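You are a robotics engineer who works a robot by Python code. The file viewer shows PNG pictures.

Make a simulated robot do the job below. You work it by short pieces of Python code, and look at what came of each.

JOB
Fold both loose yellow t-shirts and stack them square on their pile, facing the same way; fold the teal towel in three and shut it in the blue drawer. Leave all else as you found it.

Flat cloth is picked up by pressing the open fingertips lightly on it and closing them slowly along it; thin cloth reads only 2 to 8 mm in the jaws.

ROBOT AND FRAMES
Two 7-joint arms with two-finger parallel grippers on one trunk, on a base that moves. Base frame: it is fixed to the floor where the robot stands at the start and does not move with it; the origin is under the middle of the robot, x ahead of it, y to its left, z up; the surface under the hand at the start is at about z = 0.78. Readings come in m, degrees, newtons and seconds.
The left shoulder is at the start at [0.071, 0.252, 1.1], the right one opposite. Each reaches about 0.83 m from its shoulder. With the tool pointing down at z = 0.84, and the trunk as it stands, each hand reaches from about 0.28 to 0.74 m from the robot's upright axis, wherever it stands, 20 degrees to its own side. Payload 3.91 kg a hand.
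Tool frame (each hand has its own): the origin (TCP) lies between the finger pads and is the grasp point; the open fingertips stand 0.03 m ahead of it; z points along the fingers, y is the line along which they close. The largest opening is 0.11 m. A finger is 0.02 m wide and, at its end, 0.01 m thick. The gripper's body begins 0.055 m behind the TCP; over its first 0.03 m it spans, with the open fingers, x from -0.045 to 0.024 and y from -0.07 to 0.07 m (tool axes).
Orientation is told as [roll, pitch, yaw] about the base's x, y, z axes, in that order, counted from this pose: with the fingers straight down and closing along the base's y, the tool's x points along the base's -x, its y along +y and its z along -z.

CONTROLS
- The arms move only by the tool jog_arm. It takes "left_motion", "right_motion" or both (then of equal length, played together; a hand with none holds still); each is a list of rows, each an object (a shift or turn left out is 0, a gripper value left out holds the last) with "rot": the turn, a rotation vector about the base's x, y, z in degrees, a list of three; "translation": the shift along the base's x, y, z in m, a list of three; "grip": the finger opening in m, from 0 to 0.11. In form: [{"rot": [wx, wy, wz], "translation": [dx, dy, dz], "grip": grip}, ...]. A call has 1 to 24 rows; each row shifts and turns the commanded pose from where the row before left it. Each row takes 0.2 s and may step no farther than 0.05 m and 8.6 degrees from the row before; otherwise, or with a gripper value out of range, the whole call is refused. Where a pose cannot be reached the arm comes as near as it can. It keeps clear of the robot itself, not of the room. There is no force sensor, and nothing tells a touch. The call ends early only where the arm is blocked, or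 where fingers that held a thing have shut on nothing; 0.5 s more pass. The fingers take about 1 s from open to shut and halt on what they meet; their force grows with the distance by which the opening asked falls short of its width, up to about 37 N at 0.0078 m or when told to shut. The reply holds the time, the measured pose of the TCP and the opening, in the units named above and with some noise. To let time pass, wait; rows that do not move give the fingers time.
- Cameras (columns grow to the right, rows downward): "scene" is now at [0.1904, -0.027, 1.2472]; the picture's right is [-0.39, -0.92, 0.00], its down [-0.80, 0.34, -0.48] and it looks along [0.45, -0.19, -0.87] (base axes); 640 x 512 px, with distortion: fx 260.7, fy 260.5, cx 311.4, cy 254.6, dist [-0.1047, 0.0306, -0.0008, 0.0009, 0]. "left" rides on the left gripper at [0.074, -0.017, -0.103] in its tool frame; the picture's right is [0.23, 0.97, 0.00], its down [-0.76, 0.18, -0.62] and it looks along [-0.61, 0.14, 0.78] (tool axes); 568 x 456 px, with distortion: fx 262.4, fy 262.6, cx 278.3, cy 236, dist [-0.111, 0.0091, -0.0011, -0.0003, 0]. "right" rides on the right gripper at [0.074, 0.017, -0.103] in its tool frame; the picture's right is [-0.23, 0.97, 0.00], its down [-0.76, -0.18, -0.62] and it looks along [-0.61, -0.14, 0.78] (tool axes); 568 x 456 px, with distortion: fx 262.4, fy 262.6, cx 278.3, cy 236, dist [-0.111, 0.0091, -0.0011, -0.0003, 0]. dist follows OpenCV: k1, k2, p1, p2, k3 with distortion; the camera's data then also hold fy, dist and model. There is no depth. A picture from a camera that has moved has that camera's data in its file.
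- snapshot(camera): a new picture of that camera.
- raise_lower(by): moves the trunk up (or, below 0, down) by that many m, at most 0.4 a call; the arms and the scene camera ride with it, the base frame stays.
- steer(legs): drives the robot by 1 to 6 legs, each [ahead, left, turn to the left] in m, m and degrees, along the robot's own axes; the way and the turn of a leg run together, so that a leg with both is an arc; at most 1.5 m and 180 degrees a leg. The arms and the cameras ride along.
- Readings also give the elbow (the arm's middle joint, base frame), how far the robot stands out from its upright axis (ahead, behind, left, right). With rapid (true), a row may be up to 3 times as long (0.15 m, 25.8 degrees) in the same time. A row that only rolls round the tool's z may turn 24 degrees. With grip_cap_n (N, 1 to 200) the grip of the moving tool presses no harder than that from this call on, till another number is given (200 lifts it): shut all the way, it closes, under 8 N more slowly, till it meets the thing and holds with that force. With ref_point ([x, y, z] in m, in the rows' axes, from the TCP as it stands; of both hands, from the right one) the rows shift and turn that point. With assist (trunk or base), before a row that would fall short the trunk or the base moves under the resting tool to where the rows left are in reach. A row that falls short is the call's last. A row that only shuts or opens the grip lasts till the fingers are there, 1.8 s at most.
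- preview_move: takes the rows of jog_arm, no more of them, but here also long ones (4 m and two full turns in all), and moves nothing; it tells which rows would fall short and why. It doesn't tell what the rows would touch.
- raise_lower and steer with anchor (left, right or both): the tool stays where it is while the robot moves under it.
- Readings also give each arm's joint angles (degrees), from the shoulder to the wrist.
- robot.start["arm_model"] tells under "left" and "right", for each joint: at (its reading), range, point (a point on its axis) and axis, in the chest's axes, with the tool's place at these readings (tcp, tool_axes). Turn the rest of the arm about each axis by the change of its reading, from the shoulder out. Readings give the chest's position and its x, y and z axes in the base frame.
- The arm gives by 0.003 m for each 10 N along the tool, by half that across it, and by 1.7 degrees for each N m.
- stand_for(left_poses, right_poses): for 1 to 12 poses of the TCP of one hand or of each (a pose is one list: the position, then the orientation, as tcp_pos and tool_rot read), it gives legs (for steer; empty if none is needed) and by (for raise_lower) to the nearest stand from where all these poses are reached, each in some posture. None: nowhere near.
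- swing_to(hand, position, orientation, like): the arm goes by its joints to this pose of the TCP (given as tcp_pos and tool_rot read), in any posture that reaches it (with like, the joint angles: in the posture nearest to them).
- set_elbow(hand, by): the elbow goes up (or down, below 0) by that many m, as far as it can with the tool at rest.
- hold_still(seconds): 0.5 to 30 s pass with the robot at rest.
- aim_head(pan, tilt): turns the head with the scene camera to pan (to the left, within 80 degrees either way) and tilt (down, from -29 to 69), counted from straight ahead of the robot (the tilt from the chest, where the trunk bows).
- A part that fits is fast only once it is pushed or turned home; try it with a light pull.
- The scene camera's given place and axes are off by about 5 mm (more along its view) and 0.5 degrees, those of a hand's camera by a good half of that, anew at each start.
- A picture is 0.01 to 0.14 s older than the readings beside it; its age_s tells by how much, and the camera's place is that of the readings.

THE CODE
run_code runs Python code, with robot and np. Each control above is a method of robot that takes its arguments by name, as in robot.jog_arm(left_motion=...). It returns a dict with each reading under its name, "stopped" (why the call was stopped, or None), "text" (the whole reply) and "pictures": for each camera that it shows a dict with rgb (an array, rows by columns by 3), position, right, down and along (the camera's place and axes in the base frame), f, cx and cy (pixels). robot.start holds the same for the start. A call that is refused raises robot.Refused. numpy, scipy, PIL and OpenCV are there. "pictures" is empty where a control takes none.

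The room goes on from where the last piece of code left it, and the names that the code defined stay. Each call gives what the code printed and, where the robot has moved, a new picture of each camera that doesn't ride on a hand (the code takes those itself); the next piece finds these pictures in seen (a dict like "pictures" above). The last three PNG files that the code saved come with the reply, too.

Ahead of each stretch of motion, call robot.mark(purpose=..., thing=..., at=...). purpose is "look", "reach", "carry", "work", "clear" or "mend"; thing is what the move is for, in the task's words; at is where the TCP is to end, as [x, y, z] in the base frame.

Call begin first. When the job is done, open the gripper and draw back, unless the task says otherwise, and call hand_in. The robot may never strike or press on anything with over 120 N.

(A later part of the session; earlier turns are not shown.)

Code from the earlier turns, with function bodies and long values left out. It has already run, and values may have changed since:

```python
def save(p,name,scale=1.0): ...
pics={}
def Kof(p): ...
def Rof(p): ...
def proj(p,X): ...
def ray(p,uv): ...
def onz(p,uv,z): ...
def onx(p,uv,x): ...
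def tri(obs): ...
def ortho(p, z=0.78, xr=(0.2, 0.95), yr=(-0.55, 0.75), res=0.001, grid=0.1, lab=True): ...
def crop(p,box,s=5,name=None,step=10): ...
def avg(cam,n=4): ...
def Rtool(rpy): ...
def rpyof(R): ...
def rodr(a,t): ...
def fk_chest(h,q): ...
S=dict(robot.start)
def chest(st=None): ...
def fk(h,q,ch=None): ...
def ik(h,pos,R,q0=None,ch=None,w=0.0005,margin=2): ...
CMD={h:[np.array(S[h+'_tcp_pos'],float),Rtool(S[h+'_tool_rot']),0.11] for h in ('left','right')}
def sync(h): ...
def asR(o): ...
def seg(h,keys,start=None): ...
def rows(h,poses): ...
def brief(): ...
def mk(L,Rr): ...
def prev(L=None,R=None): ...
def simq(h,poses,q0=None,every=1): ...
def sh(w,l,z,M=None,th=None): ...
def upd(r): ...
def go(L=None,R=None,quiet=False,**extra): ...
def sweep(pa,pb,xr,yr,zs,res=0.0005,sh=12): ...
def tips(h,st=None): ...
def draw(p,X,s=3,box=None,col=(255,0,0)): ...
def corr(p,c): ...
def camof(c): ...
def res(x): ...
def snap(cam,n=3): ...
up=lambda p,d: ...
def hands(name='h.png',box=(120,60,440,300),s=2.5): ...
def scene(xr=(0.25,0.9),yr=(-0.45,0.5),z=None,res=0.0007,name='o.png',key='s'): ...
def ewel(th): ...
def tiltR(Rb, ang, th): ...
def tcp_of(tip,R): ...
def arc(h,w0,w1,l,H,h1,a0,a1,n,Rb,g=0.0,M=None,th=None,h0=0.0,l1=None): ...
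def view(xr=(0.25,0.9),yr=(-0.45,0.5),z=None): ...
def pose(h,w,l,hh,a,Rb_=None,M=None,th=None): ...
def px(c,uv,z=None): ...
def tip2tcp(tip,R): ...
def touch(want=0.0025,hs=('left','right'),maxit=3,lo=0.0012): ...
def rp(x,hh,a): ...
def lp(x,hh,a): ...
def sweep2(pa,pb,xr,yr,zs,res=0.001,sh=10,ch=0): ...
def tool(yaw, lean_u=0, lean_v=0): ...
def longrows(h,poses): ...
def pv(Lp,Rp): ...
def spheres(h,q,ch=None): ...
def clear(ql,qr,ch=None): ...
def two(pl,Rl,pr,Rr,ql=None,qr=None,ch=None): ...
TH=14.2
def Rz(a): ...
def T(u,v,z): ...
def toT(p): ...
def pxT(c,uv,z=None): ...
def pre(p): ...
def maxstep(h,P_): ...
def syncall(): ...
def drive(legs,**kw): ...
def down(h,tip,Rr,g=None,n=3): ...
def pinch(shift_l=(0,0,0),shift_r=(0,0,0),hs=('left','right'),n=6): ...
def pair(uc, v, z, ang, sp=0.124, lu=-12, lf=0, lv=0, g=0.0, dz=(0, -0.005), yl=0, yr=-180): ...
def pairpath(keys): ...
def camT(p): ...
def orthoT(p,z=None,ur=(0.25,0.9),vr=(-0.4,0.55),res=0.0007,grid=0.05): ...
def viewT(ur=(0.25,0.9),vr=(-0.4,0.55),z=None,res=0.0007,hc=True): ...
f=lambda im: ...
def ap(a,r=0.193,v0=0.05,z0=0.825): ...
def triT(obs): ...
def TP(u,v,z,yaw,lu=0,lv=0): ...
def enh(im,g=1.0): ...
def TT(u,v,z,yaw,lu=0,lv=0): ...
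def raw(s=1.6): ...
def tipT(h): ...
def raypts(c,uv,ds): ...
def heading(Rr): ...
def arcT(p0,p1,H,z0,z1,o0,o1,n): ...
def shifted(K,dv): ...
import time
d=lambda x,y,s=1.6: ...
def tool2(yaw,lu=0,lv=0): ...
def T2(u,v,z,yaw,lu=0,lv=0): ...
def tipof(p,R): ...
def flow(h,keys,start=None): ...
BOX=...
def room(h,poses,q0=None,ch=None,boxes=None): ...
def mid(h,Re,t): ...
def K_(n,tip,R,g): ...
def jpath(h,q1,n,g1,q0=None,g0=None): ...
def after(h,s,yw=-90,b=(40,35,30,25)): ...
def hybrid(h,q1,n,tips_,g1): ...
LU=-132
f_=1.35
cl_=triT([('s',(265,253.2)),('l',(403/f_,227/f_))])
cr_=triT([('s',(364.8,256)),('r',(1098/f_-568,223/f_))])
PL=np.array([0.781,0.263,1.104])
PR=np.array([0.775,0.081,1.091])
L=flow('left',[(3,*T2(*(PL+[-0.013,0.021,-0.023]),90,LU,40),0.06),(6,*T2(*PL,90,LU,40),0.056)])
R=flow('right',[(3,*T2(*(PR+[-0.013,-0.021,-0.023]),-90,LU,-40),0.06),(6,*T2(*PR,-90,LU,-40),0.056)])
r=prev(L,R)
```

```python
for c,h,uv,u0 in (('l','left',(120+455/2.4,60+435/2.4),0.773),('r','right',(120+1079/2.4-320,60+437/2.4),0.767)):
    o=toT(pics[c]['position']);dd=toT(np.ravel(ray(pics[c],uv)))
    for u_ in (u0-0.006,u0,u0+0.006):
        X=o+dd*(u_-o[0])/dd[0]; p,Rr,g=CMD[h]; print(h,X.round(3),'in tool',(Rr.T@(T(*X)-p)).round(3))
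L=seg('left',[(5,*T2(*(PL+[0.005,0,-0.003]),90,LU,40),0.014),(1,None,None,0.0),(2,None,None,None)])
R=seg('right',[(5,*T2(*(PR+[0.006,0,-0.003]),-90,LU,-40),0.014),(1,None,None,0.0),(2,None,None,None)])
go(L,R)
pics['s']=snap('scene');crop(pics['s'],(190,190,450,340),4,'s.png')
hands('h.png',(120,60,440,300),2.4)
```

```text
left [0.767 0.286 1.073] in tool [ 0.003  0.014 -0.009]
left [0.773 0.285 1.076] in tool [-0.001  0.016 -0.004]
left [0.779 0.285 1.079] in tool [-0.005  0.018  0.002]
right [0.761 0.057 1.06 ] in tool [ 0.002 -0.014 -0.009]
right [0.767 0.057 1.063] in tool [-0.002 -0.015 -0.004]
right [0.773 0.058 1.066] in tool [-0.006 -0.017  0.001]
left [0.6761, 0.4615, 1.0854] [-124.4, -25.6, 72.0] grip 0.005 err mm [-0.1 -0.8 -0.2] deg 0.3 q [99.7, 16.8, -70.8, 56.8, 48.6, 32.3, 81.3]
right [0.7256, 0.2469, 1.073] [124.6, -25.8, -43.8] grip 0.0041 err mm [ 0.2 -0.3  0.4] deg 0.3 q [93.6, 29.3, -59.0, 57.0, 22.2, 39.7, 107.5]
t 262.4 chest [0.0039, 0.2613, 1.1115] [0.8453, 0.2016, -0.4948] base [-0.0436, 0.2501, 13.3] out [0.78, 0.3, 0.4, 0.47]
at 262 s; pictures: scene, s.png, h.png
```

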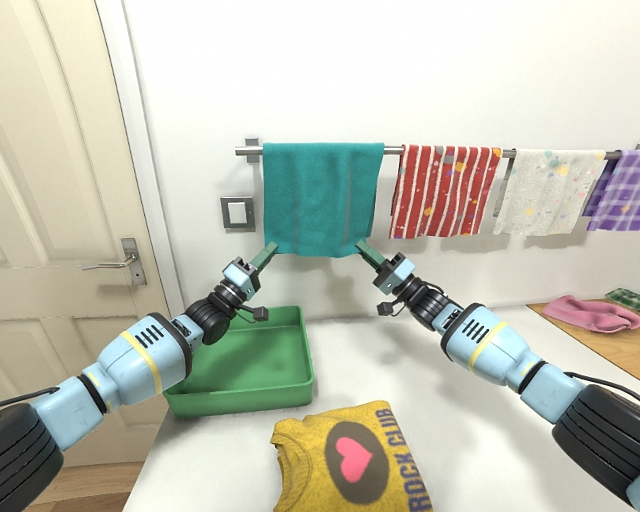

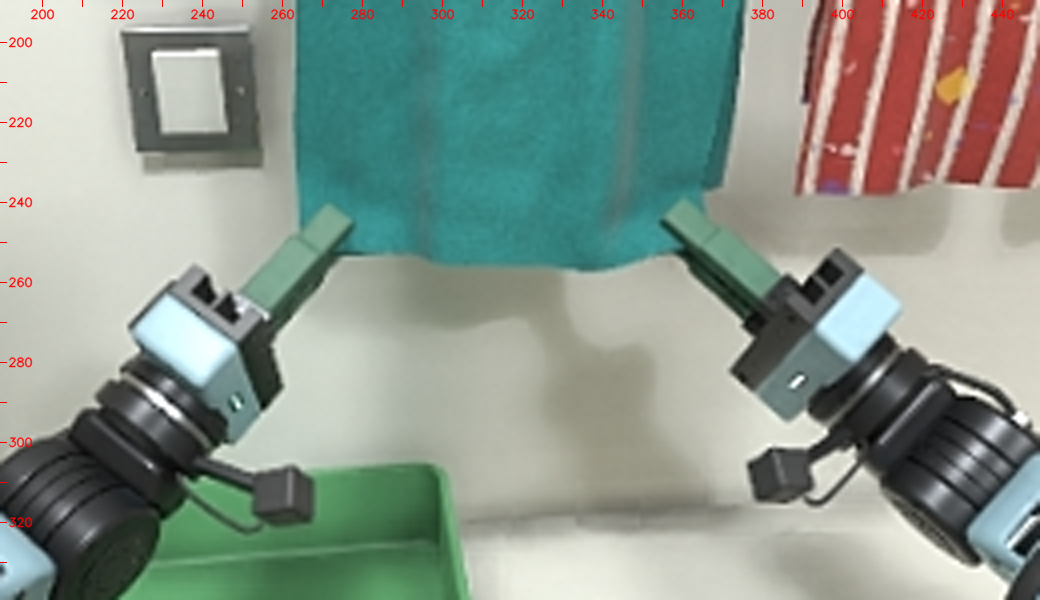

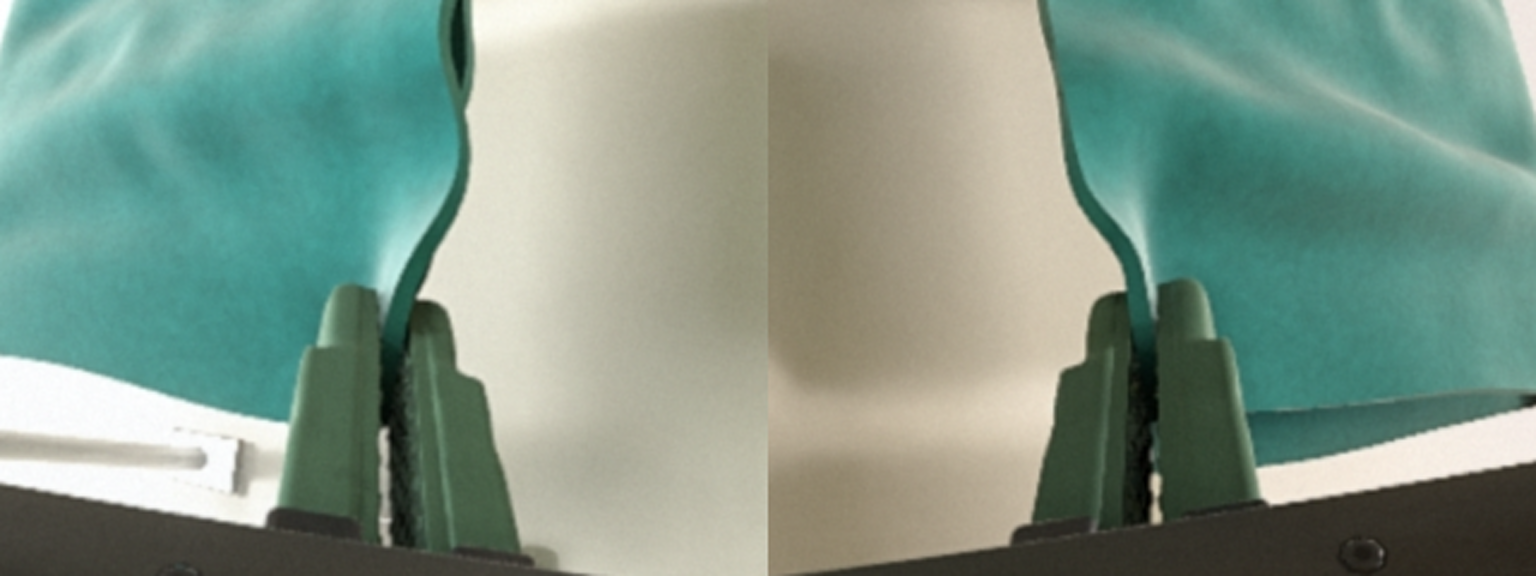

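```python
def pr2(u,vc,z,lu,b,sp=0.186,g=0.0,dz=0.008,du=0.003,ang=0):
    # towel pair: left yaw +90, right yaw -90 ; dz,du = left minus right
    return (*T2(u+du/2,vc+sp/2,z+dz/2,90,lu,b),g),(*T2(u-du/2,vc-sp/2,z-dz/2,-90,lu,-b),g)
def flow2(keys):
    Lk=[];Rk=[]
    for n,a,kw in keys:
        l_,r_=pr2(*a,**kw); Lk.append((n,*l_));Rk.append((n,*r_))
    return flow('left',Lk),flow('right',Rk)
L,R=flow2([(4,(0.70,0.172,1.125,-122,40),dict(sp=0.184)),(9,(0.615,0.172,1.23,-103,37),{}),(13,(0.58,0.172,1.35,-85,35),{}),(18,(0.555,0.172,1.47,-68,33),{}),(23,(0.515,0.172,1.57,-58,33),{})])
print(maxstep('left',L),maxstep('right',R))
simq('left',L,every=4);simq('right',R,every=4)
r=prev(L,R)
# the rest, as a long preview in robot-relative terms
vc=0.253
rest=[pr2(0.50,0.172,1.62,-58,33),pr2(0.74,vc,1.30,-60,33),pr2(0.56,vc,1.10,-32,30),pr2(0.38,vc,0.93,-5,28),pr2(0.53,vc,0.81,15,28)]
r2=prev(L[2::3]+[L[-1]]+[a for a,b in rest],R[2::3]+[R[-1]]+[b for a,b in rest])
```

```text
(np.float64(0.035), np.float64(4.5)) (np.float64(0.035), np.float64(4.5))
0 [0.654 0.457 1.089] [-122.  -24.   71.] [ 95.  21. -65.  68.  52.  24.  75.] 0.0 0.0
4 [0.572 0.437 1.132] [-112.  -18.   68.] [ 73.  12. -29. 100.  41. -19.  69.] 0.0 0.0
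8 [0.506 0.42  1.229] [-100.   -8.   68.] [ 80.   0. -19. 118.  24. -61.  90.] 0.0 0.0
12 [0.471 0.41  1.356] [-86.   3.  69.] [109.  -7. -14. 107.  26. -95. 107.] 0.0 0.0
16 [0.453 0.405 1.46 ] [-74.  10.  72.] [ 133.  -10.   -8.   83.   29. -106.  113.] 0.0 0.0
20 [0.428 0.398 1.548] [-66.  15.  74.] [ 156.  -10.   -4.   50.   32. -106.  113.] 0.0 0.0
22 [0.411 0.394 1.587] [-62.  17.  75.] [ 168.  -11.   -0.   33.   31. -102.  111.] 0.0061 1.6
0 [0.704 0.241 1.078] [122. -24. -43.] [ 90.  34. -57.  69.  24.  32. 106.] 0.0 0.0
4 [0.624 0.221 1.124] [112. -18. -40.] [ 83.  47. -46. 101.  32.   4. 108.] 0.0 0.0
8 [0.557 0.204 1.221] [100.  -8. -40.] [ 92.  53. -39. 120.  44. -29. 119.] 0.0 0.0
12 [0.522 0.196 1.348] [ 86.   3. -41.] [121.  47. -40. 111.  69. -61. 123.] 0.0 0.0
16 [0.504 0.192 1.452] [ 74.  10. -44.] [143.  36. -42.  87.  80. -82. 122.] 0.0 0.0
20 [0.478 0.186 1.54 ] [ 66.  15. -46.] [161.  24. -44.  58.  84. -95. 116.] 0.0 0.0
22 [0.462 0.181 1.579] [ 62.  17. -47.] [ 168.   11.  -26.   36.   65. -105.  107.] 0.0 0.0
preview: left hand would fall short: row 23 (row 23: the arm would meet the robot's body; short by 0.017 m and 2.0 degrees; the last pose is in reach with the trunk moved by 0.1 m; with assist the robot looks for a place from which the rows are in reach)
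preview: left hand would fall short: row 8, 9, 10 (row 8: the arm would meet the robot's body; short by 0.019 m and 2.0 degrees; another posture of the arm reaches the last pose; with assist the robot looks for a place from which the rows are in reach)
right hand would fall short: row 9, 10 (row 9: joint 1 at its end (1 is at the shoulder); short by 0.047 m and 0.0 degrees; another posture of the arm reaches the last pose; with assist the robot looks for a place from which the rows are in reach)
at 262 s; pictures: scene
```

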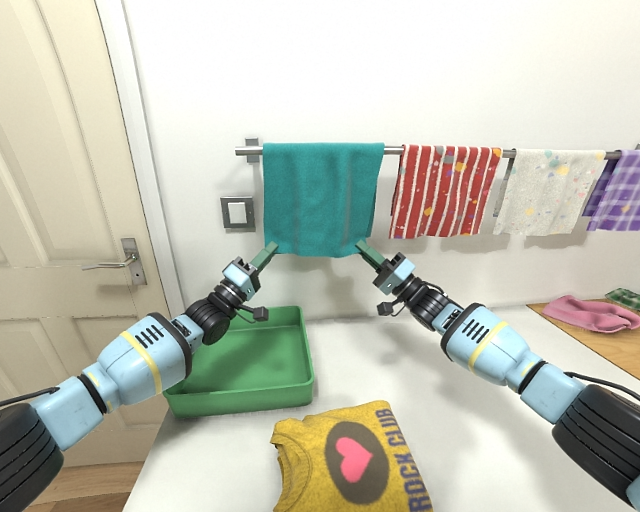

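```python
L,R=flow2([(4,(0.70,0.172,1.125,-122,40),dict(sp=0.184)),(9,(0.615,0.172,1.23,-104,37),{}),(13,(0.58,0.172,1.345,-88,35),{}),(17,(0.555,0.172,1.445,-76,33),{}),(21,(0.52,0.172,1.52,-68,33),{})])
print(maxstep('left',L),maxstep('right',R))
r=prev(L,R)
rest=[pr2(0.74,vc,1.30,-60,33),pr2(0.56,vc,1.10,-32,30),pr2(0.38,vc,0.93,-5,28),pr2(0.53,vc,0.81,15,28)]
r2=prev(L[2::3]+[a for a,b in rest],R[2::3]+[b for a,b in rest])
if 'every row' in r['text'] and 'every row' in r2['text']:
    robot.mark(purpose='carry',thing='teal towel, off the rail to the table',at=L[-1][0].tolist())
    go(L,R)
    pics['s']=snap('scene');save(pics['s'],'s.png',1.5)
    hands('h.png',(0,0,568,456),1.2)
```

```text
(np.float64(0.033), np.float64(4.0)) (np.float64(0.033), np.float64(4.0))
preview: every row is in reach
preview: every row is in reach
left [0.4138, 0.394, 1.5329] [-71.2, 11.6, 73.0] grip 0.0026 err mm [-0.1 -0.9 -0.5] deg 0.3 q [149.8, -8.1, -9.4, 65.8, 35.6, -106.8, 116.5]
right [0.4641, 0.1821, 1.5251] [71.6, 11.7, -44.6] grip 0.0041 err mm [-0.6 -0.1 -0.3] deg 0.3 q [155.4, 28.5, -40.6, 72.2, 81.8, -91.8, 119.8]
t 267.5 chest [0.0038, 0.2611, 1.1107] [0.8449, 0.2015, -0.4955] base [-0.0436, 0.2501, 13.3] out [0.52, 0.3, 0.31, 0.48]
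at 268 s; pictures: scene, s.png, h.png
```

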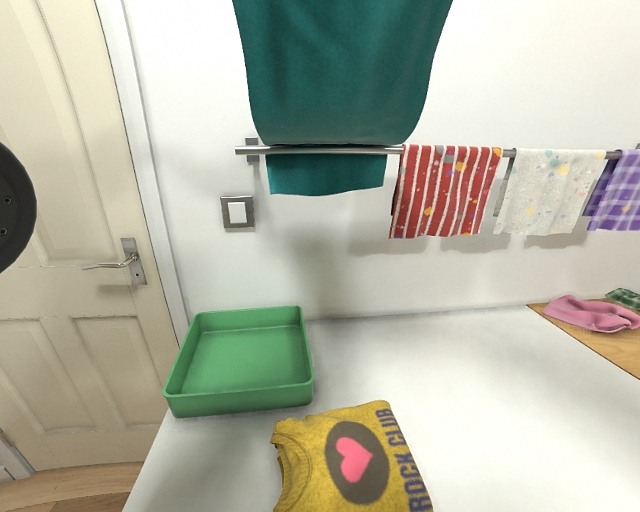

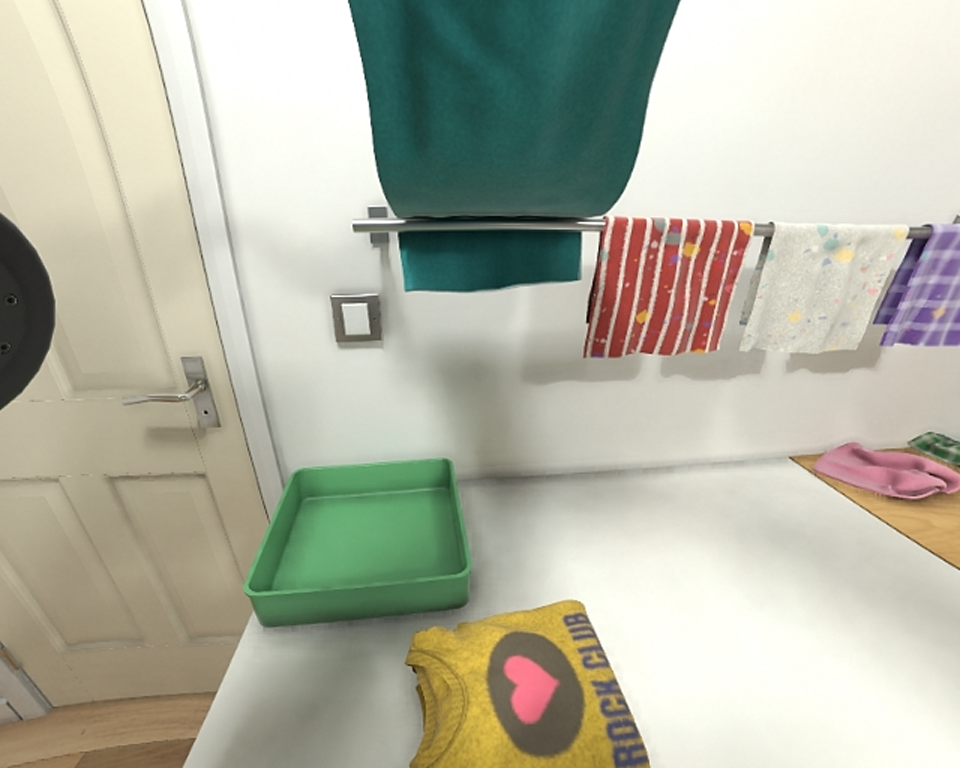

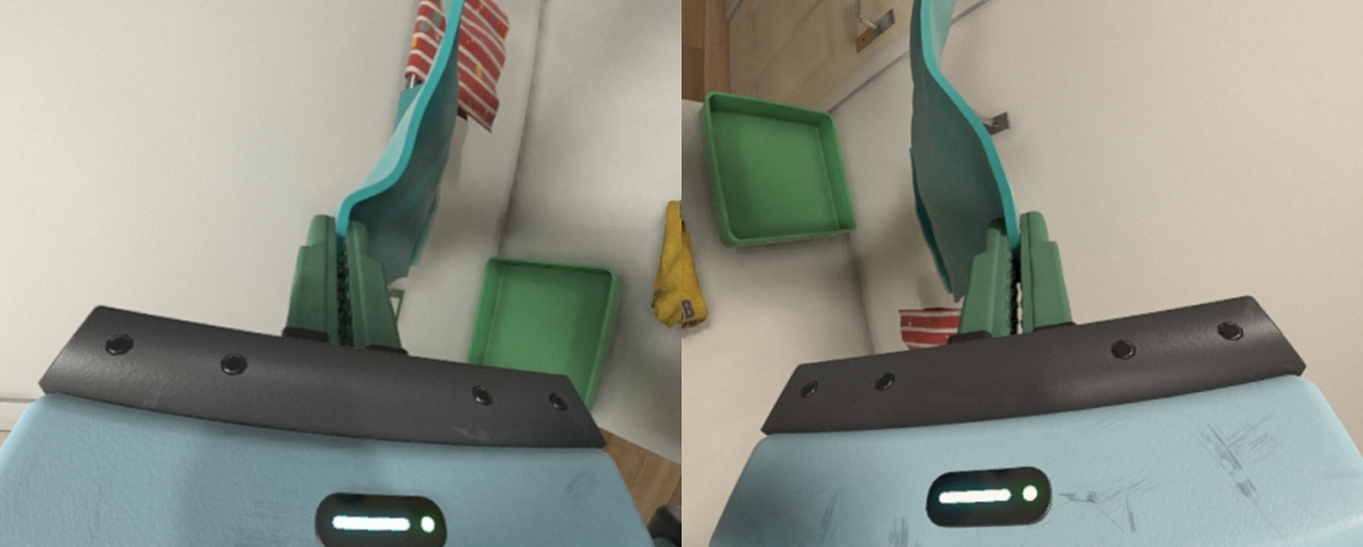

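```python
hands('h0.png',(200,140,360,300),4)
robot.mark(purpose='carry',thing='teal towel, off the rail to the table',at=(CMD['left'][0]+Rz(13.3)@np.array([-0.12,0,0])).tolist())
drive([[-0.12,0,0]])
pics['s']=snap('scene');save(pics['s'],'s.png',1.5)
hands('h.png',(0,0,568,456),1.2)
print(tipT('left'),tipT('right'))
```

```text
left [0.2998, 0.3671, 1.5322] [-71.2, 11.6, 73.1] grip 0.0026 err mm [0. 0. 0.] deg 0.0 q [149.8, -8.1, -9.4, 65.8, 35.6, -106.8, 116.5]
right [0.3502, 0.1545, 1.5251] [71.3, 11.8, -44.6] grip 0.0041 err mm [0. 0. 0.] deg 0.0 q [155.5, 28.4, -40.6, 71.8, 81.9, -92.1, 119.8]
t 274.0 chest [-0.1104, 0.2341, 1.1105] [0.8445, 0.2014, -0.4963] base [-0.1629, 0.2165, 13.6] out [0.52, 0.3, 0.31, 0.48]
[0.40400545 0.26600636 1.5227295 ] [0.40068713 0.08027551 1.51568487]
at 275 s; pictures: scene, h0.png, s.png, h.png
```

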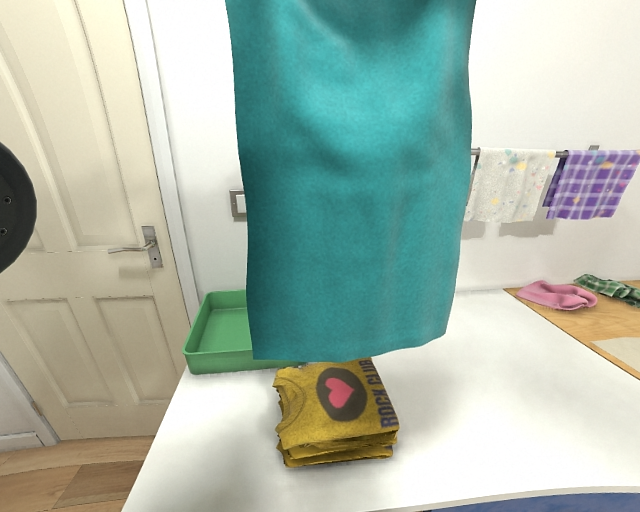

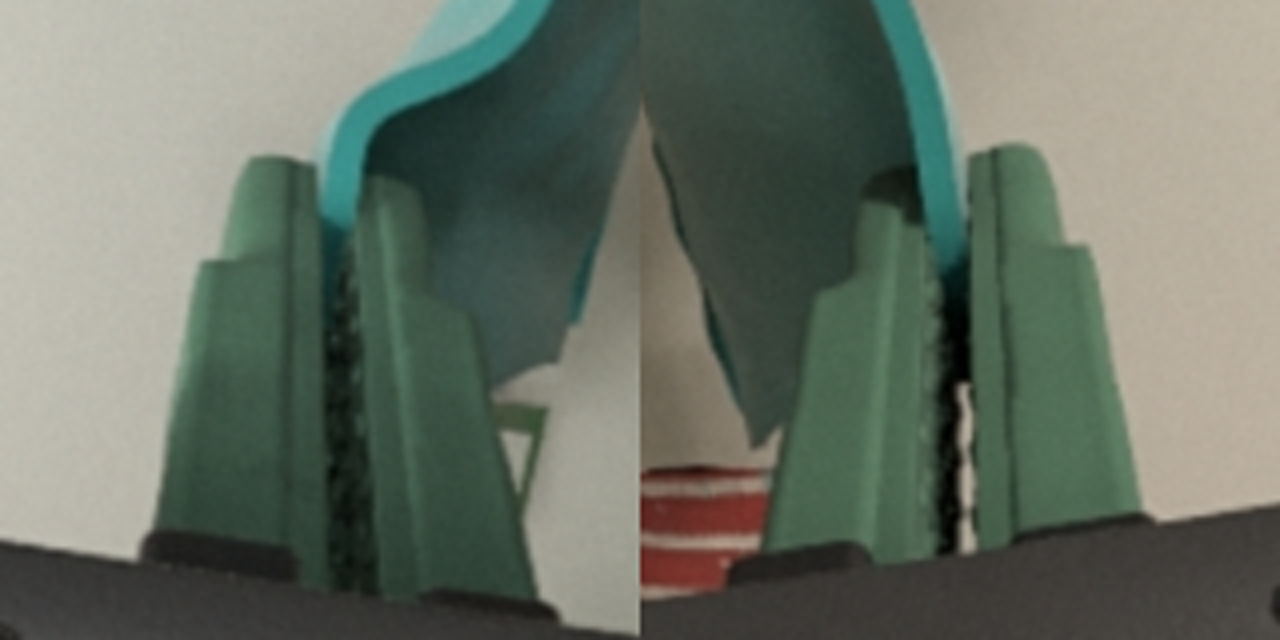

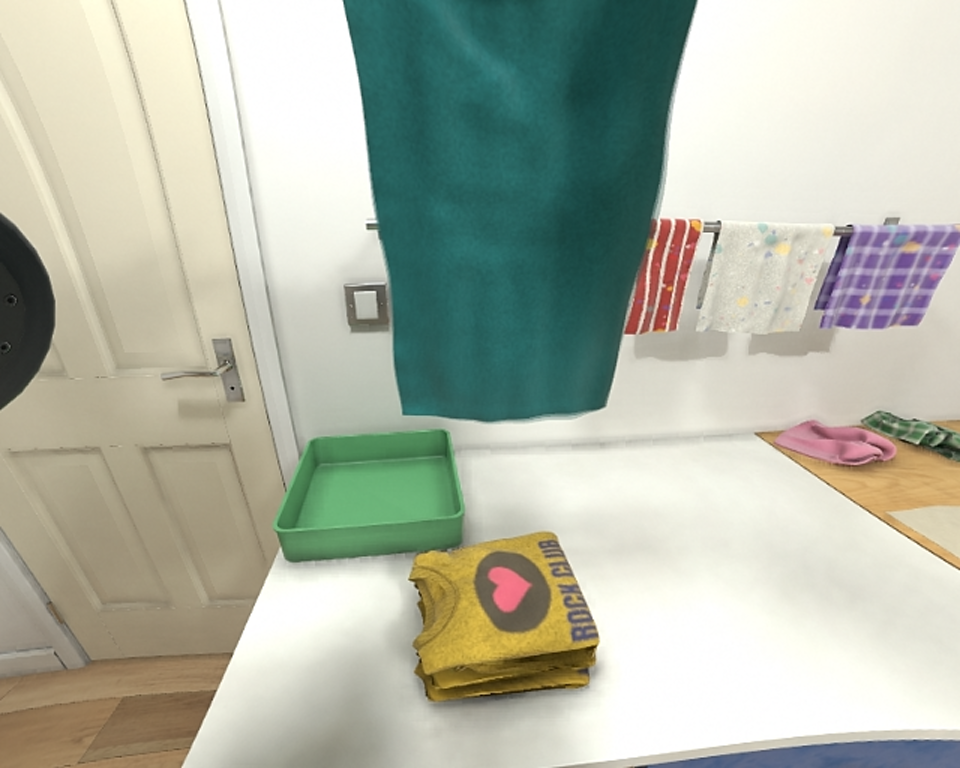

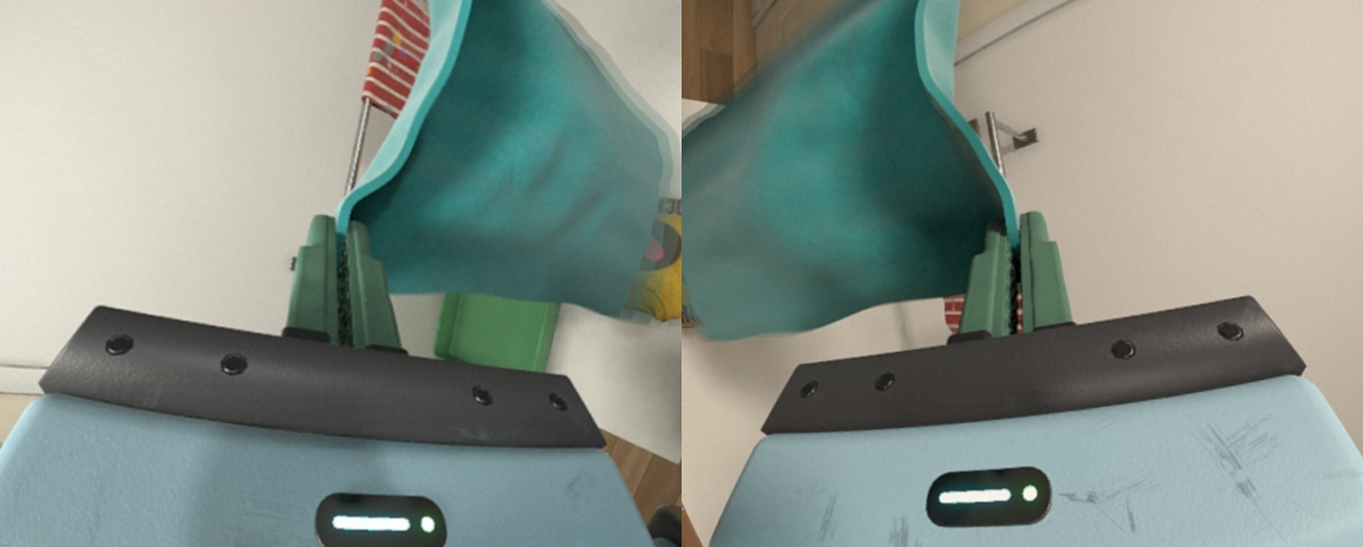

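```python
def baseT():
    b=S['robot x, y, heading']; t=toT([b[0],b[1],0]); return np.array([t[0],t[1],b[2]-TH])
def legto(u,v,hd=0):
    b=S['robot x, y, heading']; d_=Rz(-b[2])@(T(u,v,0)-np.array([b[0],b[1],0])); return [float(d_[0]),float(d_[1]),float(TH+hd-b[2])]
print(baseT()); lg=legto(-0.02,-0.265); print(lg)
robot.mark(purpose='carry',thing='teal towel, to the free part of the table',at=(CMD['left'][0]+T(0.085,-0.515,0)).tolist())
drive([lg]); print(baseT())
pics['s']=snap('scene',1);save(pics['s'],'s.png',1.5)
print(tipT('left'),tipT('right'))
```

```text
[-0.1048136   0.24984549 -0.6       ]
[0.0902002989110293, -0.5139291124138528, 0.5999999999999996]
left [0.505, -0.1222, 1.5329] [-71.2, 11.6, 72.5] grip 0.0026 err mm [0. 0. 0.] deg 0.0 q [149.8, -8.1, -9.4, 65.8, 35.6, -106.8, 116.5]
right [0.5533, -0.3352, 1.5253] [71.3, 11.8, -45.2] grip 0.0041 err mm [0. 0. 0.] deg 0.0 q [155.5, 28.4, -40.6, 71.8, 81.9, -92.1, 119.7]
t 280.0 chest [0.0933, -0.251, 1.1107] [0.8466, 0.1935, -0.4957] base [0.0425, -0.2644, 12.9] out [0.52, 0.3, 0.31, 0.48]
[-0.02365785 -0.26674691 -1.3       ]
[ 0.48273441 -0.25892356  1.5234295 ] [ 0.47762494 -0.44452857  1.51588487]
at 280 s; pictures: scene, s.png
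```

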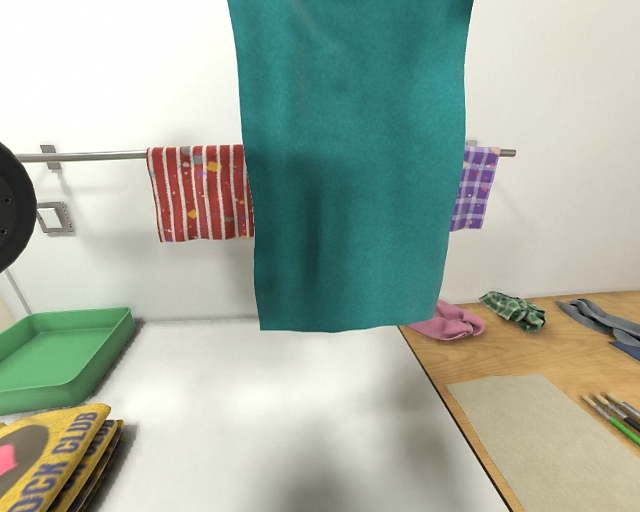

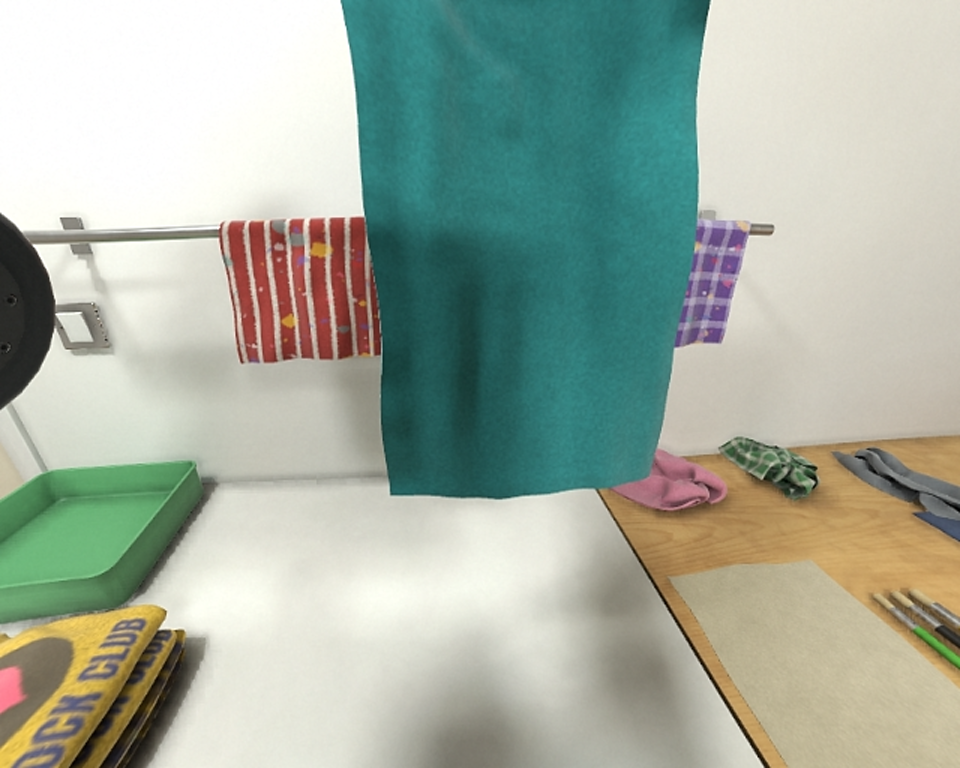

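```python
def teal(p):
    a=p['rgb'].astype(int); return (a[...,1]>a[...,0]+35)&(a[...,2]>a[...,0]+30)&(abs(a[...,1]-a[...,2])<22)
def onu(p,uv,u0):
    o=toT(p['position']);dd=toT(np.ravel(ray(p,uv))); return o+dd*(u0-o[0])/dd[0]
for i in range(5):
    p=snap('scene',1); m=teal(p); ys,xs=np.nonzero(m)
    i1=np.argmax(ys-xs);i2=np.argmax(ys+xs)
    a=onu(p,(xs[i1],ys[i1]),0.49);b=onu(p,(xs[i2],ys[i2]),0.49)
    print((xs[i1],ys[i1]),(xs[i2],ys[i2]),a.round(3),b.round(3),round(a[1]-b[1],3))
    time.sleep(0.2)
pics['s']=p
hands('h.png',(0,0,568,456),1.3)
```

```text
(np.int64(261), np.int64(328)) (np.int64(429), np.int64(314)) [ 0.49  -0.242  1.064] [ 0.49  -0.497  1.063] 0.255
(np.int64(261), np.int64(329)) (np.int64(430), np.int64(313)) [ 0.49  -0.242  1.062] [ 0.49  -0.498  1.065] 0.257
(np.int64(261), np.int64(328)) (np.int64(429), np.int64(314)) [ 0.49  -0.242  1.064] [ 0.49  -0.497  1.063] 0.255
(np.int64(261), np.int64(328)) (np.int64(429), np.int64(314)) [ 0.49  -0.242  1.064] [ 0.49  -0.497  1.063] 0.255
(np.int64(261), np.int64(329)) (np.int64(430), np.int64(313)) [ 0.49  -0.242  1.062] [ 0.49  -0.498  1.065] 0.257
at 282 s; pictures: h.png
```

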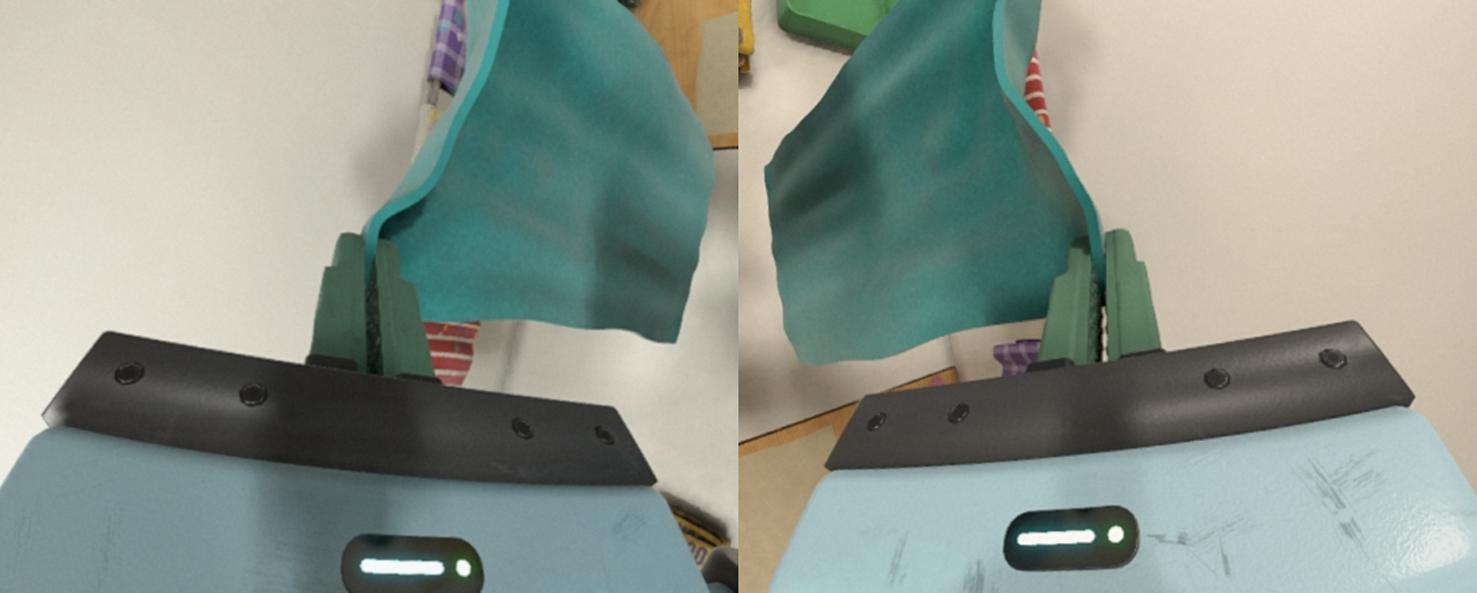

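```python
f_=1.3
print(triT([('s',(261,329)),('l',(677/f_,343/f_)),('r',((765-738)/f_,167/f_))]))
print(triT([('s',(430,314)),('r',((803-738)/f_,365/f_))]))
VC=-0.265
kw=dict(dz=0.005,du=0.0,sp=0.19)
L,R=flow2([(6,(0.60,-0.31,1.43,-65,33),kw),(12,(0.69,VC,1.285,-57,33),kw),(15,(0.655,VC,1.22,-50,33),kw),(23,(0.52,VC,1.09,-30,31),kw)])
print(maxstep('left',L),maxstep('right',R))
room('left',L,boxes={'towels':((0.76,0.8),(-0.8,0),(1.09,1.32))});room('right',R,boxes={'towels':((0.76,0.8),(-0.8,0),(1.09,1.32))})
rest=[pr2(0.335,VC,0.93,-3,28,**kw),pr2(0.40,VC,0.90,8,28,**kw),pr2(0.47,VC,0.80,20,28,**kw),pr2(0.53,VC,0.82,10,28,**kw)]
r=prev(L,R)
r2=prev(L[1::3]+[a for a,b in rest],R[1::3]+[b for a,b in rest])
simq('left',L[1::3]+[a for a,b in rest]);simq('right',R[1::3]+[b for a,b in rest])
```

```text
(array([ 0.482, -0.242,  1.072]), [array([-0.9, -2.2]), array([-1.9,  1.9]), array([-2.7,  3.2])])
(array([ 0.483, -0.489,  1.071]), [array([-2.4, -1. ]), array([-1.2,  2.1])])
(np.float64(0.033), np.float64(2.5)) (np.float64(0.033), np.float64(2.5))
left {'towels': (0.062, 11, 23)} q [  93.   17.  -20.  112.   63. -113.  142.]
right {'towels': (0.062, 11, 23)} q [112.  37. -52. 110.  81. -84. 149.]
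preview: every row is in reach
preview: every row is in reach
0 [ 0.543 -0.098  1.509] [-70.  12.  73.] [ 145.   -6.   -9.   66.   36. -104.  113.] 0.0 0.0
1 [ 0.593 -0.062  1.461] [-69.  13.  74.] [ 137.   -4.   -9.   67.   36. -100.  109.] 0.0 0.0
2 [ 0.642 -0.024  1.4  ] [-66.  15.  74.] [129.  -1.  -9.  67.  36. -97. 105.] 0.0 0.0
3 [0.682 0.012 1.325] [-63.  17.  75.] [121.   2.  -8.  66.  37. -94. 101.] 0.0 0.0
4 [0.668 0.011 1.258] [-57.  19.  77.] [ 111.    2.   -7.   77.   38. -100.  105.] 0.0 0.0
5 [0.628 0.    1.203] [-50.  22.  80.] [ 103.    2.   -7.   90.   39. -109.  113.] 0.0 0.0
6 [ 0.583 -0.012  1.155] [-42.  25.  84.] [  97.    9.  -13.  101.   50. -113.  126.] 0.0 0.0
7 [ 0.53  -0.025  1.115] [-34.  26.  87.] [  93.   17.  -20.  112.   63. -113.  142.] 0.0 0.0
8 [ 0.362 -0.069  0.959] [ -3.  28. 103.] [  69.   28.  -26.  139.   80. -113.  170.] 0.0035 1.4
9 [ 0.43  -0.052  0.929] [  9.  28. 108.] [  71.   25.  -28.  119.   80. -113.  162.] 0.0 0.0
10 [ 0.503 -0.034  0.827] [ 22.  26. 115.] [  72.   21.  -34.   88.   76. -108.  143.] 0.0 0.0
11 [ 0.557 -0.02   0.849] [ 11.  28. 109.] [  79.   20.  -35.   82.   71. -103.  136.] 0.0 0.0
0 [ 0.594 -0.312  1.502] [ 70.  12. -45.] [152.  27. -42.  70.  80. -88. 118.] 0.0 0.0
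1 [ 0.647 -0.278  1.456] [ 69.  13. -45.] [145.  25. -44.  68.  78. -82. 115.] 0.0 0.0
2 [ 0.696 -0.24   1.395] [ 66.  15. -46.] [139.  22. -47.  66.  76. -77. 114.] 0.0 0.0
3 [ 0.737 -0.204  1.32 ] [ 63.  17. -47.] [132.  19. -49.  64.  74. -72. 113.] 0.0 0.0
4 [ 0.723 -0.205  1.253] [ 57.  19. -49.] [125.  23. -50.  75.  74. -73. 120.] 0.0 0.0
5 [ 0.682 -0.215  1.198] [ 50.  22. -52.] [120.  29. -51.  88.  76. -77. 130.] 0.0 0.0
6 [ 0.637 -0.226  1.15 ] [ 42.  25. -55.] [115.  33. -52.  99.  78. -80. 140.] 0.0 0.0
7 [ 0.584 -0.24   1.11 ] [ 34.  26. -59.] [112.  37. -52. 110.  82. -83. 150.] 0.0 0.0
8 [ 0.415 -0.281  0.954] [  3.  28. -74.] [ 151.   47. -119.  137.  102.  -43.  170.] 0.0001 0.0
9 [ 0.483 -0.264  0.924] [ -9.  28. -80.] [ 138.   42. -114.  116.  119.  -52.  150.] 0.0 0.0
10 [ 0.556 -0.245  0.822] [-22.  26. -86.] [ 120.   31. -111.   85.  129.  -62.  131.] 0.0 0.0
11 [ 0.61  -0.232  0.844] [-11.  28. -81.] [ 122.   28. -110.   78.  126.  -60.  127.] 0.0 0.0
at 282 s; pictures: scene
```

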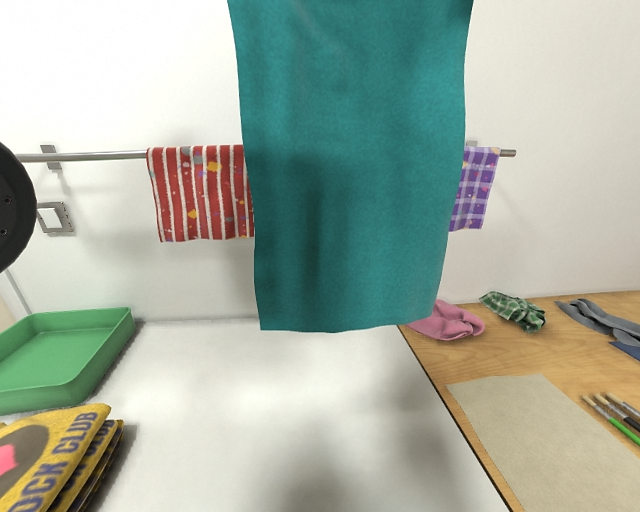

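```python
rest=[pr2(0.45,VC,1.01,-18,30,**kw),pr2(0.375,VC,0.935,-8,28,**kw),pr2(0.43,VC,0.90,5,28,**kw),pr2(0.50,VC,0.80,18,28,**kw),pr2(0.56,VC,0.82,8,28,**kw)]
B2={k:BOX[k] for k in ('stack','table','basket')}
def trace(h,P,q):
    for p,Rr,g in P:
        q,e,a=ik(h,p,Rr,q); _,_,pts=fk(h,q); sp=spheres(h,q)[:13]; c=sp[:,:3]@Rz(TH); o={}
        for n,b in B2.items():
            b=np.array(b); o[n]=round(float((np.linalg.norm(np.maximum(np.maximum(b[:,0]-c,c-b[:,1]),0),axis=1)-sp[:,3]).min()),3)
        print(toT(tipof(p,Rr)).round(2),q.round(0),round(e,3),'elb',toT(pts[3]).round(2),o)
    return q
print('left as is');trace('left',L[1::3]+[a for a,b in rest],S['left_joint angles'])
print('left high');trace('left',[L[-1]]+[a for a,b in rest],[120,35,-70,110,70,-80,150])
print('right');trace('right',R[1::3]+[b for a,b in rest],S['right_joint angles'])
```

```text
left as is
[ 0.52 -0.24  1.5 ] [ 145.   -6.   -9.   66.   36. -104.  113.] 0.0 elb [ 0.34 -0.06  1.27] {'stack': 0.29, 'table': 0.334, 'basket': 0.486}
[ 0.58 -0.22  1.45] [ 137.   -4.   -9.   67.   36. -100.  109.] 0.0 elb [ 0.36 -0.05  1.23] {'stack': 0.267, 'table': 0.325, 'basket': 0.441}
[ 0.64 -0.2   1.39] [129.  -1.  -9.  67.  36. -97. 105.] 0.0 elb [ 0.37 -0.03  1.19] {'stack': 0.237, 'table': 0.309, 'basket': 0.394}
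[ 0.69 -0.17  1.31] [121.   2.  -8.  66.  37. -94. 101.] 0.0 elb [ 0.38 -0.02  1.14] {'stack': 0.198, 'table': 0.285, 'basket': 0.348}
[ 0.67 -0.17  1.24] [ 111.    2.   -7.   77.   38. -100.  105.] 0.0 elb [ 0.39 -0.01  1.08] {'stack': 0.149, 'table': 0.242, 'basket': 0.308}
[ 0.63 -0.17  1.19] [ 103.    2.   -7.   90.   39. -109.  113.] 0.0 elb [ 0.38 -0.01  1.03] {'stack': 0.103, 'table': 0.193, 'basket': 0.284}
[ 0.58 -0.17  1.13] [  97.    9.  -13.  101.   50. -113.  126.] 0.0 elb [0.37 0.02 1.  ] {'stack': 0.06, 'table': 0.16, 'basket': 0.253}
[ 0.52 -0.17  1.09] [  93.   17.  -20.  112.   63. -113.  142.] 0.0 elb [0.35 0.07 0.98] {'stack': 0.04, 'table': 0.143, 'basket': 0.231}
[ 0.45 -0.17  1.01] [  83.   23.  -24.  124.   72. -113.  155.] 0.0 elb [0.32 0.1  0.94] {'stack': 0.003, 'table': 0.099, 'basket': 0.229}
[ 0.38 -0.17  0.94] [  71.   27.  -26.  135.   74. -113.  165.] 0.0 elb [0.28 0.12 0.89] {'stack': 0.015, 'table': 0.052, 'basket': 0.254}
[ 0.43 -0.17  0.9 ] [  73.   24.  -28.  114.   77. -112.  156.] 0.0 elb [0.29 0.1  0.89] {'stack': 0.006, 'table': 0.054, 'basket': 0.233}
[ 0.5  -0.17  0.8 ] [  75.   19.  -33.   82.   73. -107.  138.] 0.0 elb [0.3  0.07 0.89] {'stack': -0.021, 'table': 0.054, 'basket': 0.196}
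[ 0.56 -0.17  0.82] [  82.   17.  -34.   75.   69. -102.  130.] 0.0 elb [0.32 0.06 0.92] {'stack': -0.013, 'table': 0.081, 'basket': 0.198}
left high
[ 0.52 -0.17  1.09] [119.  44. -60. 112.  86. -78. 152.] 0.0 elb [0.31 0.19 1.11] {'stack': 0.17, 'table': 0.269, 'basket': 0.306}
[ 0.45 -0.17  1.01] [112.  49. -63. 124.  89. -77. 161.] 0.0 elb [0.3  0.21 1.08] {'stack': 0.146, 'table': 0.242, 'basket': 0.3}
[ 0.38 -0.17  0.94] [ 92.  47. -53. 135.  84. -85. 170.] 0.0 elb [0.28 0.21 1.01] {'stack': 0.08, 'table': 0.165, 'basket': 0.27}
[ 0.43 -0.17  0.9 ] [ 91.  41. -55. 114.  92. -88. 159.] 0.0 elb [0.3  0.18 0.99] {'stack': 0.058, 'table': 0.149, 'basket': 0.232}
[ 0.5  -0.17  0.8 ] [ 88.  30. -59.  82.  93. -90. 140.] 0.0 elb [0.32 0.12 0.96] {'stack': 0.02, 'table': 0.117, 'basket': 0.183}
[ 0.56 -0.17  0.82] [ 93.  27. -59.  75.  88. -87. 134.] 0.0 elb [0.34 0.11 0.98] {'stack': 0.035, 'table': 0.137, 'basket': 0.186}
right
[ 0.52 -0.43  1.49] [152.  27. -42.  70.  80. -88. 118.] 0.0 elb [ 0.29 -0.66  1.28] {'stack': 0.64, 'table': 0.345, 'basket': 0.879}
[ 0.58 -0.41  1.45] [145.  25. -44.  68.  78. -82. 115.] 0.0 elb [ 0.31 -0.64  1.25] {'stack': 0.634, 'table': 0.338, 'basket': 0.873}
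[ 0.64 -0.39  1.38] [139.  22. -47.  66.  76. -77. 114.] 0.0 elb [ 0.33 -0.63  1.23] {'stack': 0.627, 'table': 0.33, 'basket': 0.864}
[ 0.69 -0.36  1.31] [132.  19. -49.  64.  74. -72. 113.] 0.0 elb [ 0.35 -0.61  1.19] {'stack': 0.621, 'table': 0.315, 'basket': 0.818}
[ 0.67 -0.36  1.24] [125.  23. -50.  75.  74. -73. 120.] 0.0 elb [ 0.35 -0.64  1.15] {'stack': 0.622, 'table': 0.295, 'basket': 0.792}
[ 0.63 -0.36  1.18] [120.  29. -51.  88.  76. -77. 130.] 0.0 elb [ 0.34 -0.66  1.12] {'stack': 0.625, 'table': 0.276, 'basket': 0.772}
[ 0.58 -0.36  1.13] [115.  33. -52.  99.  78. -80. 140.] 0.0 elb [ 0.33 -0.69  1.1 ] {'stack': 0.604, 'table': 0.263, 'basket': 0.757}
[ 0.52 -0.36  1.09] [112.  37. -52. 110.  82. -83. 150.] 0.0 elb [ 0.32 -0.71  1.08] {'stack': 0.587, 'table': 0.253, 'basket': 0.75}
[ 0.45 -0.36  1.01] [104.  42. -55. 122.  85. -84. 160.] 0.0 elb [ 0.3  -0.73  1.05] {'stack': 0.553, 'table': 0.232, 'basket': 0.73}
[ 0.37 -0.36  0.93] [ 96.  45. -59. 133.  84. -82. 169.] 0.0 elb [ 0.27 -0.74  1.01] {'stack': 0.521, 'table': 0.214, 'basket': 0.71}
[ 0.43 -0.36  0.9 ] [ 95.  39. -60. 111.  92. -85. 157.] 0.0 elb [ 0.29 -0.71  1.  ] {'stack': 0.506, 'table': 0.186, 'basket': 0.676}
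[ 0.5  -0.36  0.8 ] [ 91.  27. -64.  78.  95. -88. 138.] 0.0 elb [ 0.32 -0.65  0.97] {'stack': 0.471, 'table': 0.13, 'basket': 0.629}
[ 0.56 -0.36  0.82] [ 96.  24. -64.  71.  91. -85. 131.] 0.0 elb [ 0.33 -0.64  0.99] {'stack': 0.477, 'table': 0.149, 'basket': 0.633}
at 282 s; pictures: none, as the robot has not moved
```

```python
VC=-0.28
L,R=flow2([(6,(0.605,-0.315,1.43,-65,33),kw),(12,(0.705,VC,1.285,-58,33),kw),(15,(0.685,VC,1.215,-52,33),kw),(21,(0.59,VC,1.135,-41,32),kw)])
print(maxstep('left',L),maxstep('right',R))
r=prev(L,R)
if 'every row' in r['text']:
    robot.mark(purpose='look',thing='teal towel on the table',at=CMD['left'][0].tolist())
    upd(robot.aim_head(pan=0,tilt=50))
    robot.mark(purpose='carry',thing='teal towel, laid out on the table',at=pr2(0.375,VC,0.935,-8,28,**kw)[0][0].tolist())
    go(L,R)
    print(toT(S['left_elbow']))
    pics['s']=snap('scene');save(pics['s'],'s.png',1.5)
    hands('h.png',(0,0,568,456),1.2)
```

```text
(np.float64(0.034), np.float64(2.0)) (np.float64(0.034), np.float64(2.0))
preview: every row is in reach
left [0.5974, -0.0228, 1.1562] [-46.0, 23.5, 81.8] grip 0.0026 err mm [ 0.1  0.5 -0.5] deg 0.3 q [96.7, 8.2, -15.1, 101.0, 47.1, -108.5, 124.3]
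right [0.651, -0.2377, 1.1514] [45.8, 23.4, -53.5] grip 0.0041 err mm [-0.7  0.6 -0.3] deg 0.2 q [113.7, 34.4, -50.2, 99.3, 76.2, -78.3, 136.3]
t 287.3 chest [0.0935, -0.2508, 1.1103] [0.8464, 0.1933, -0.4963] base [0.0425, -0.2645, 12.9] out [0.63, 0.3, 0.35, 0.5]
[0.3689013  0.01805753 0.9979    ]
at 288 s; pictures: scene, s.png, h.png
```

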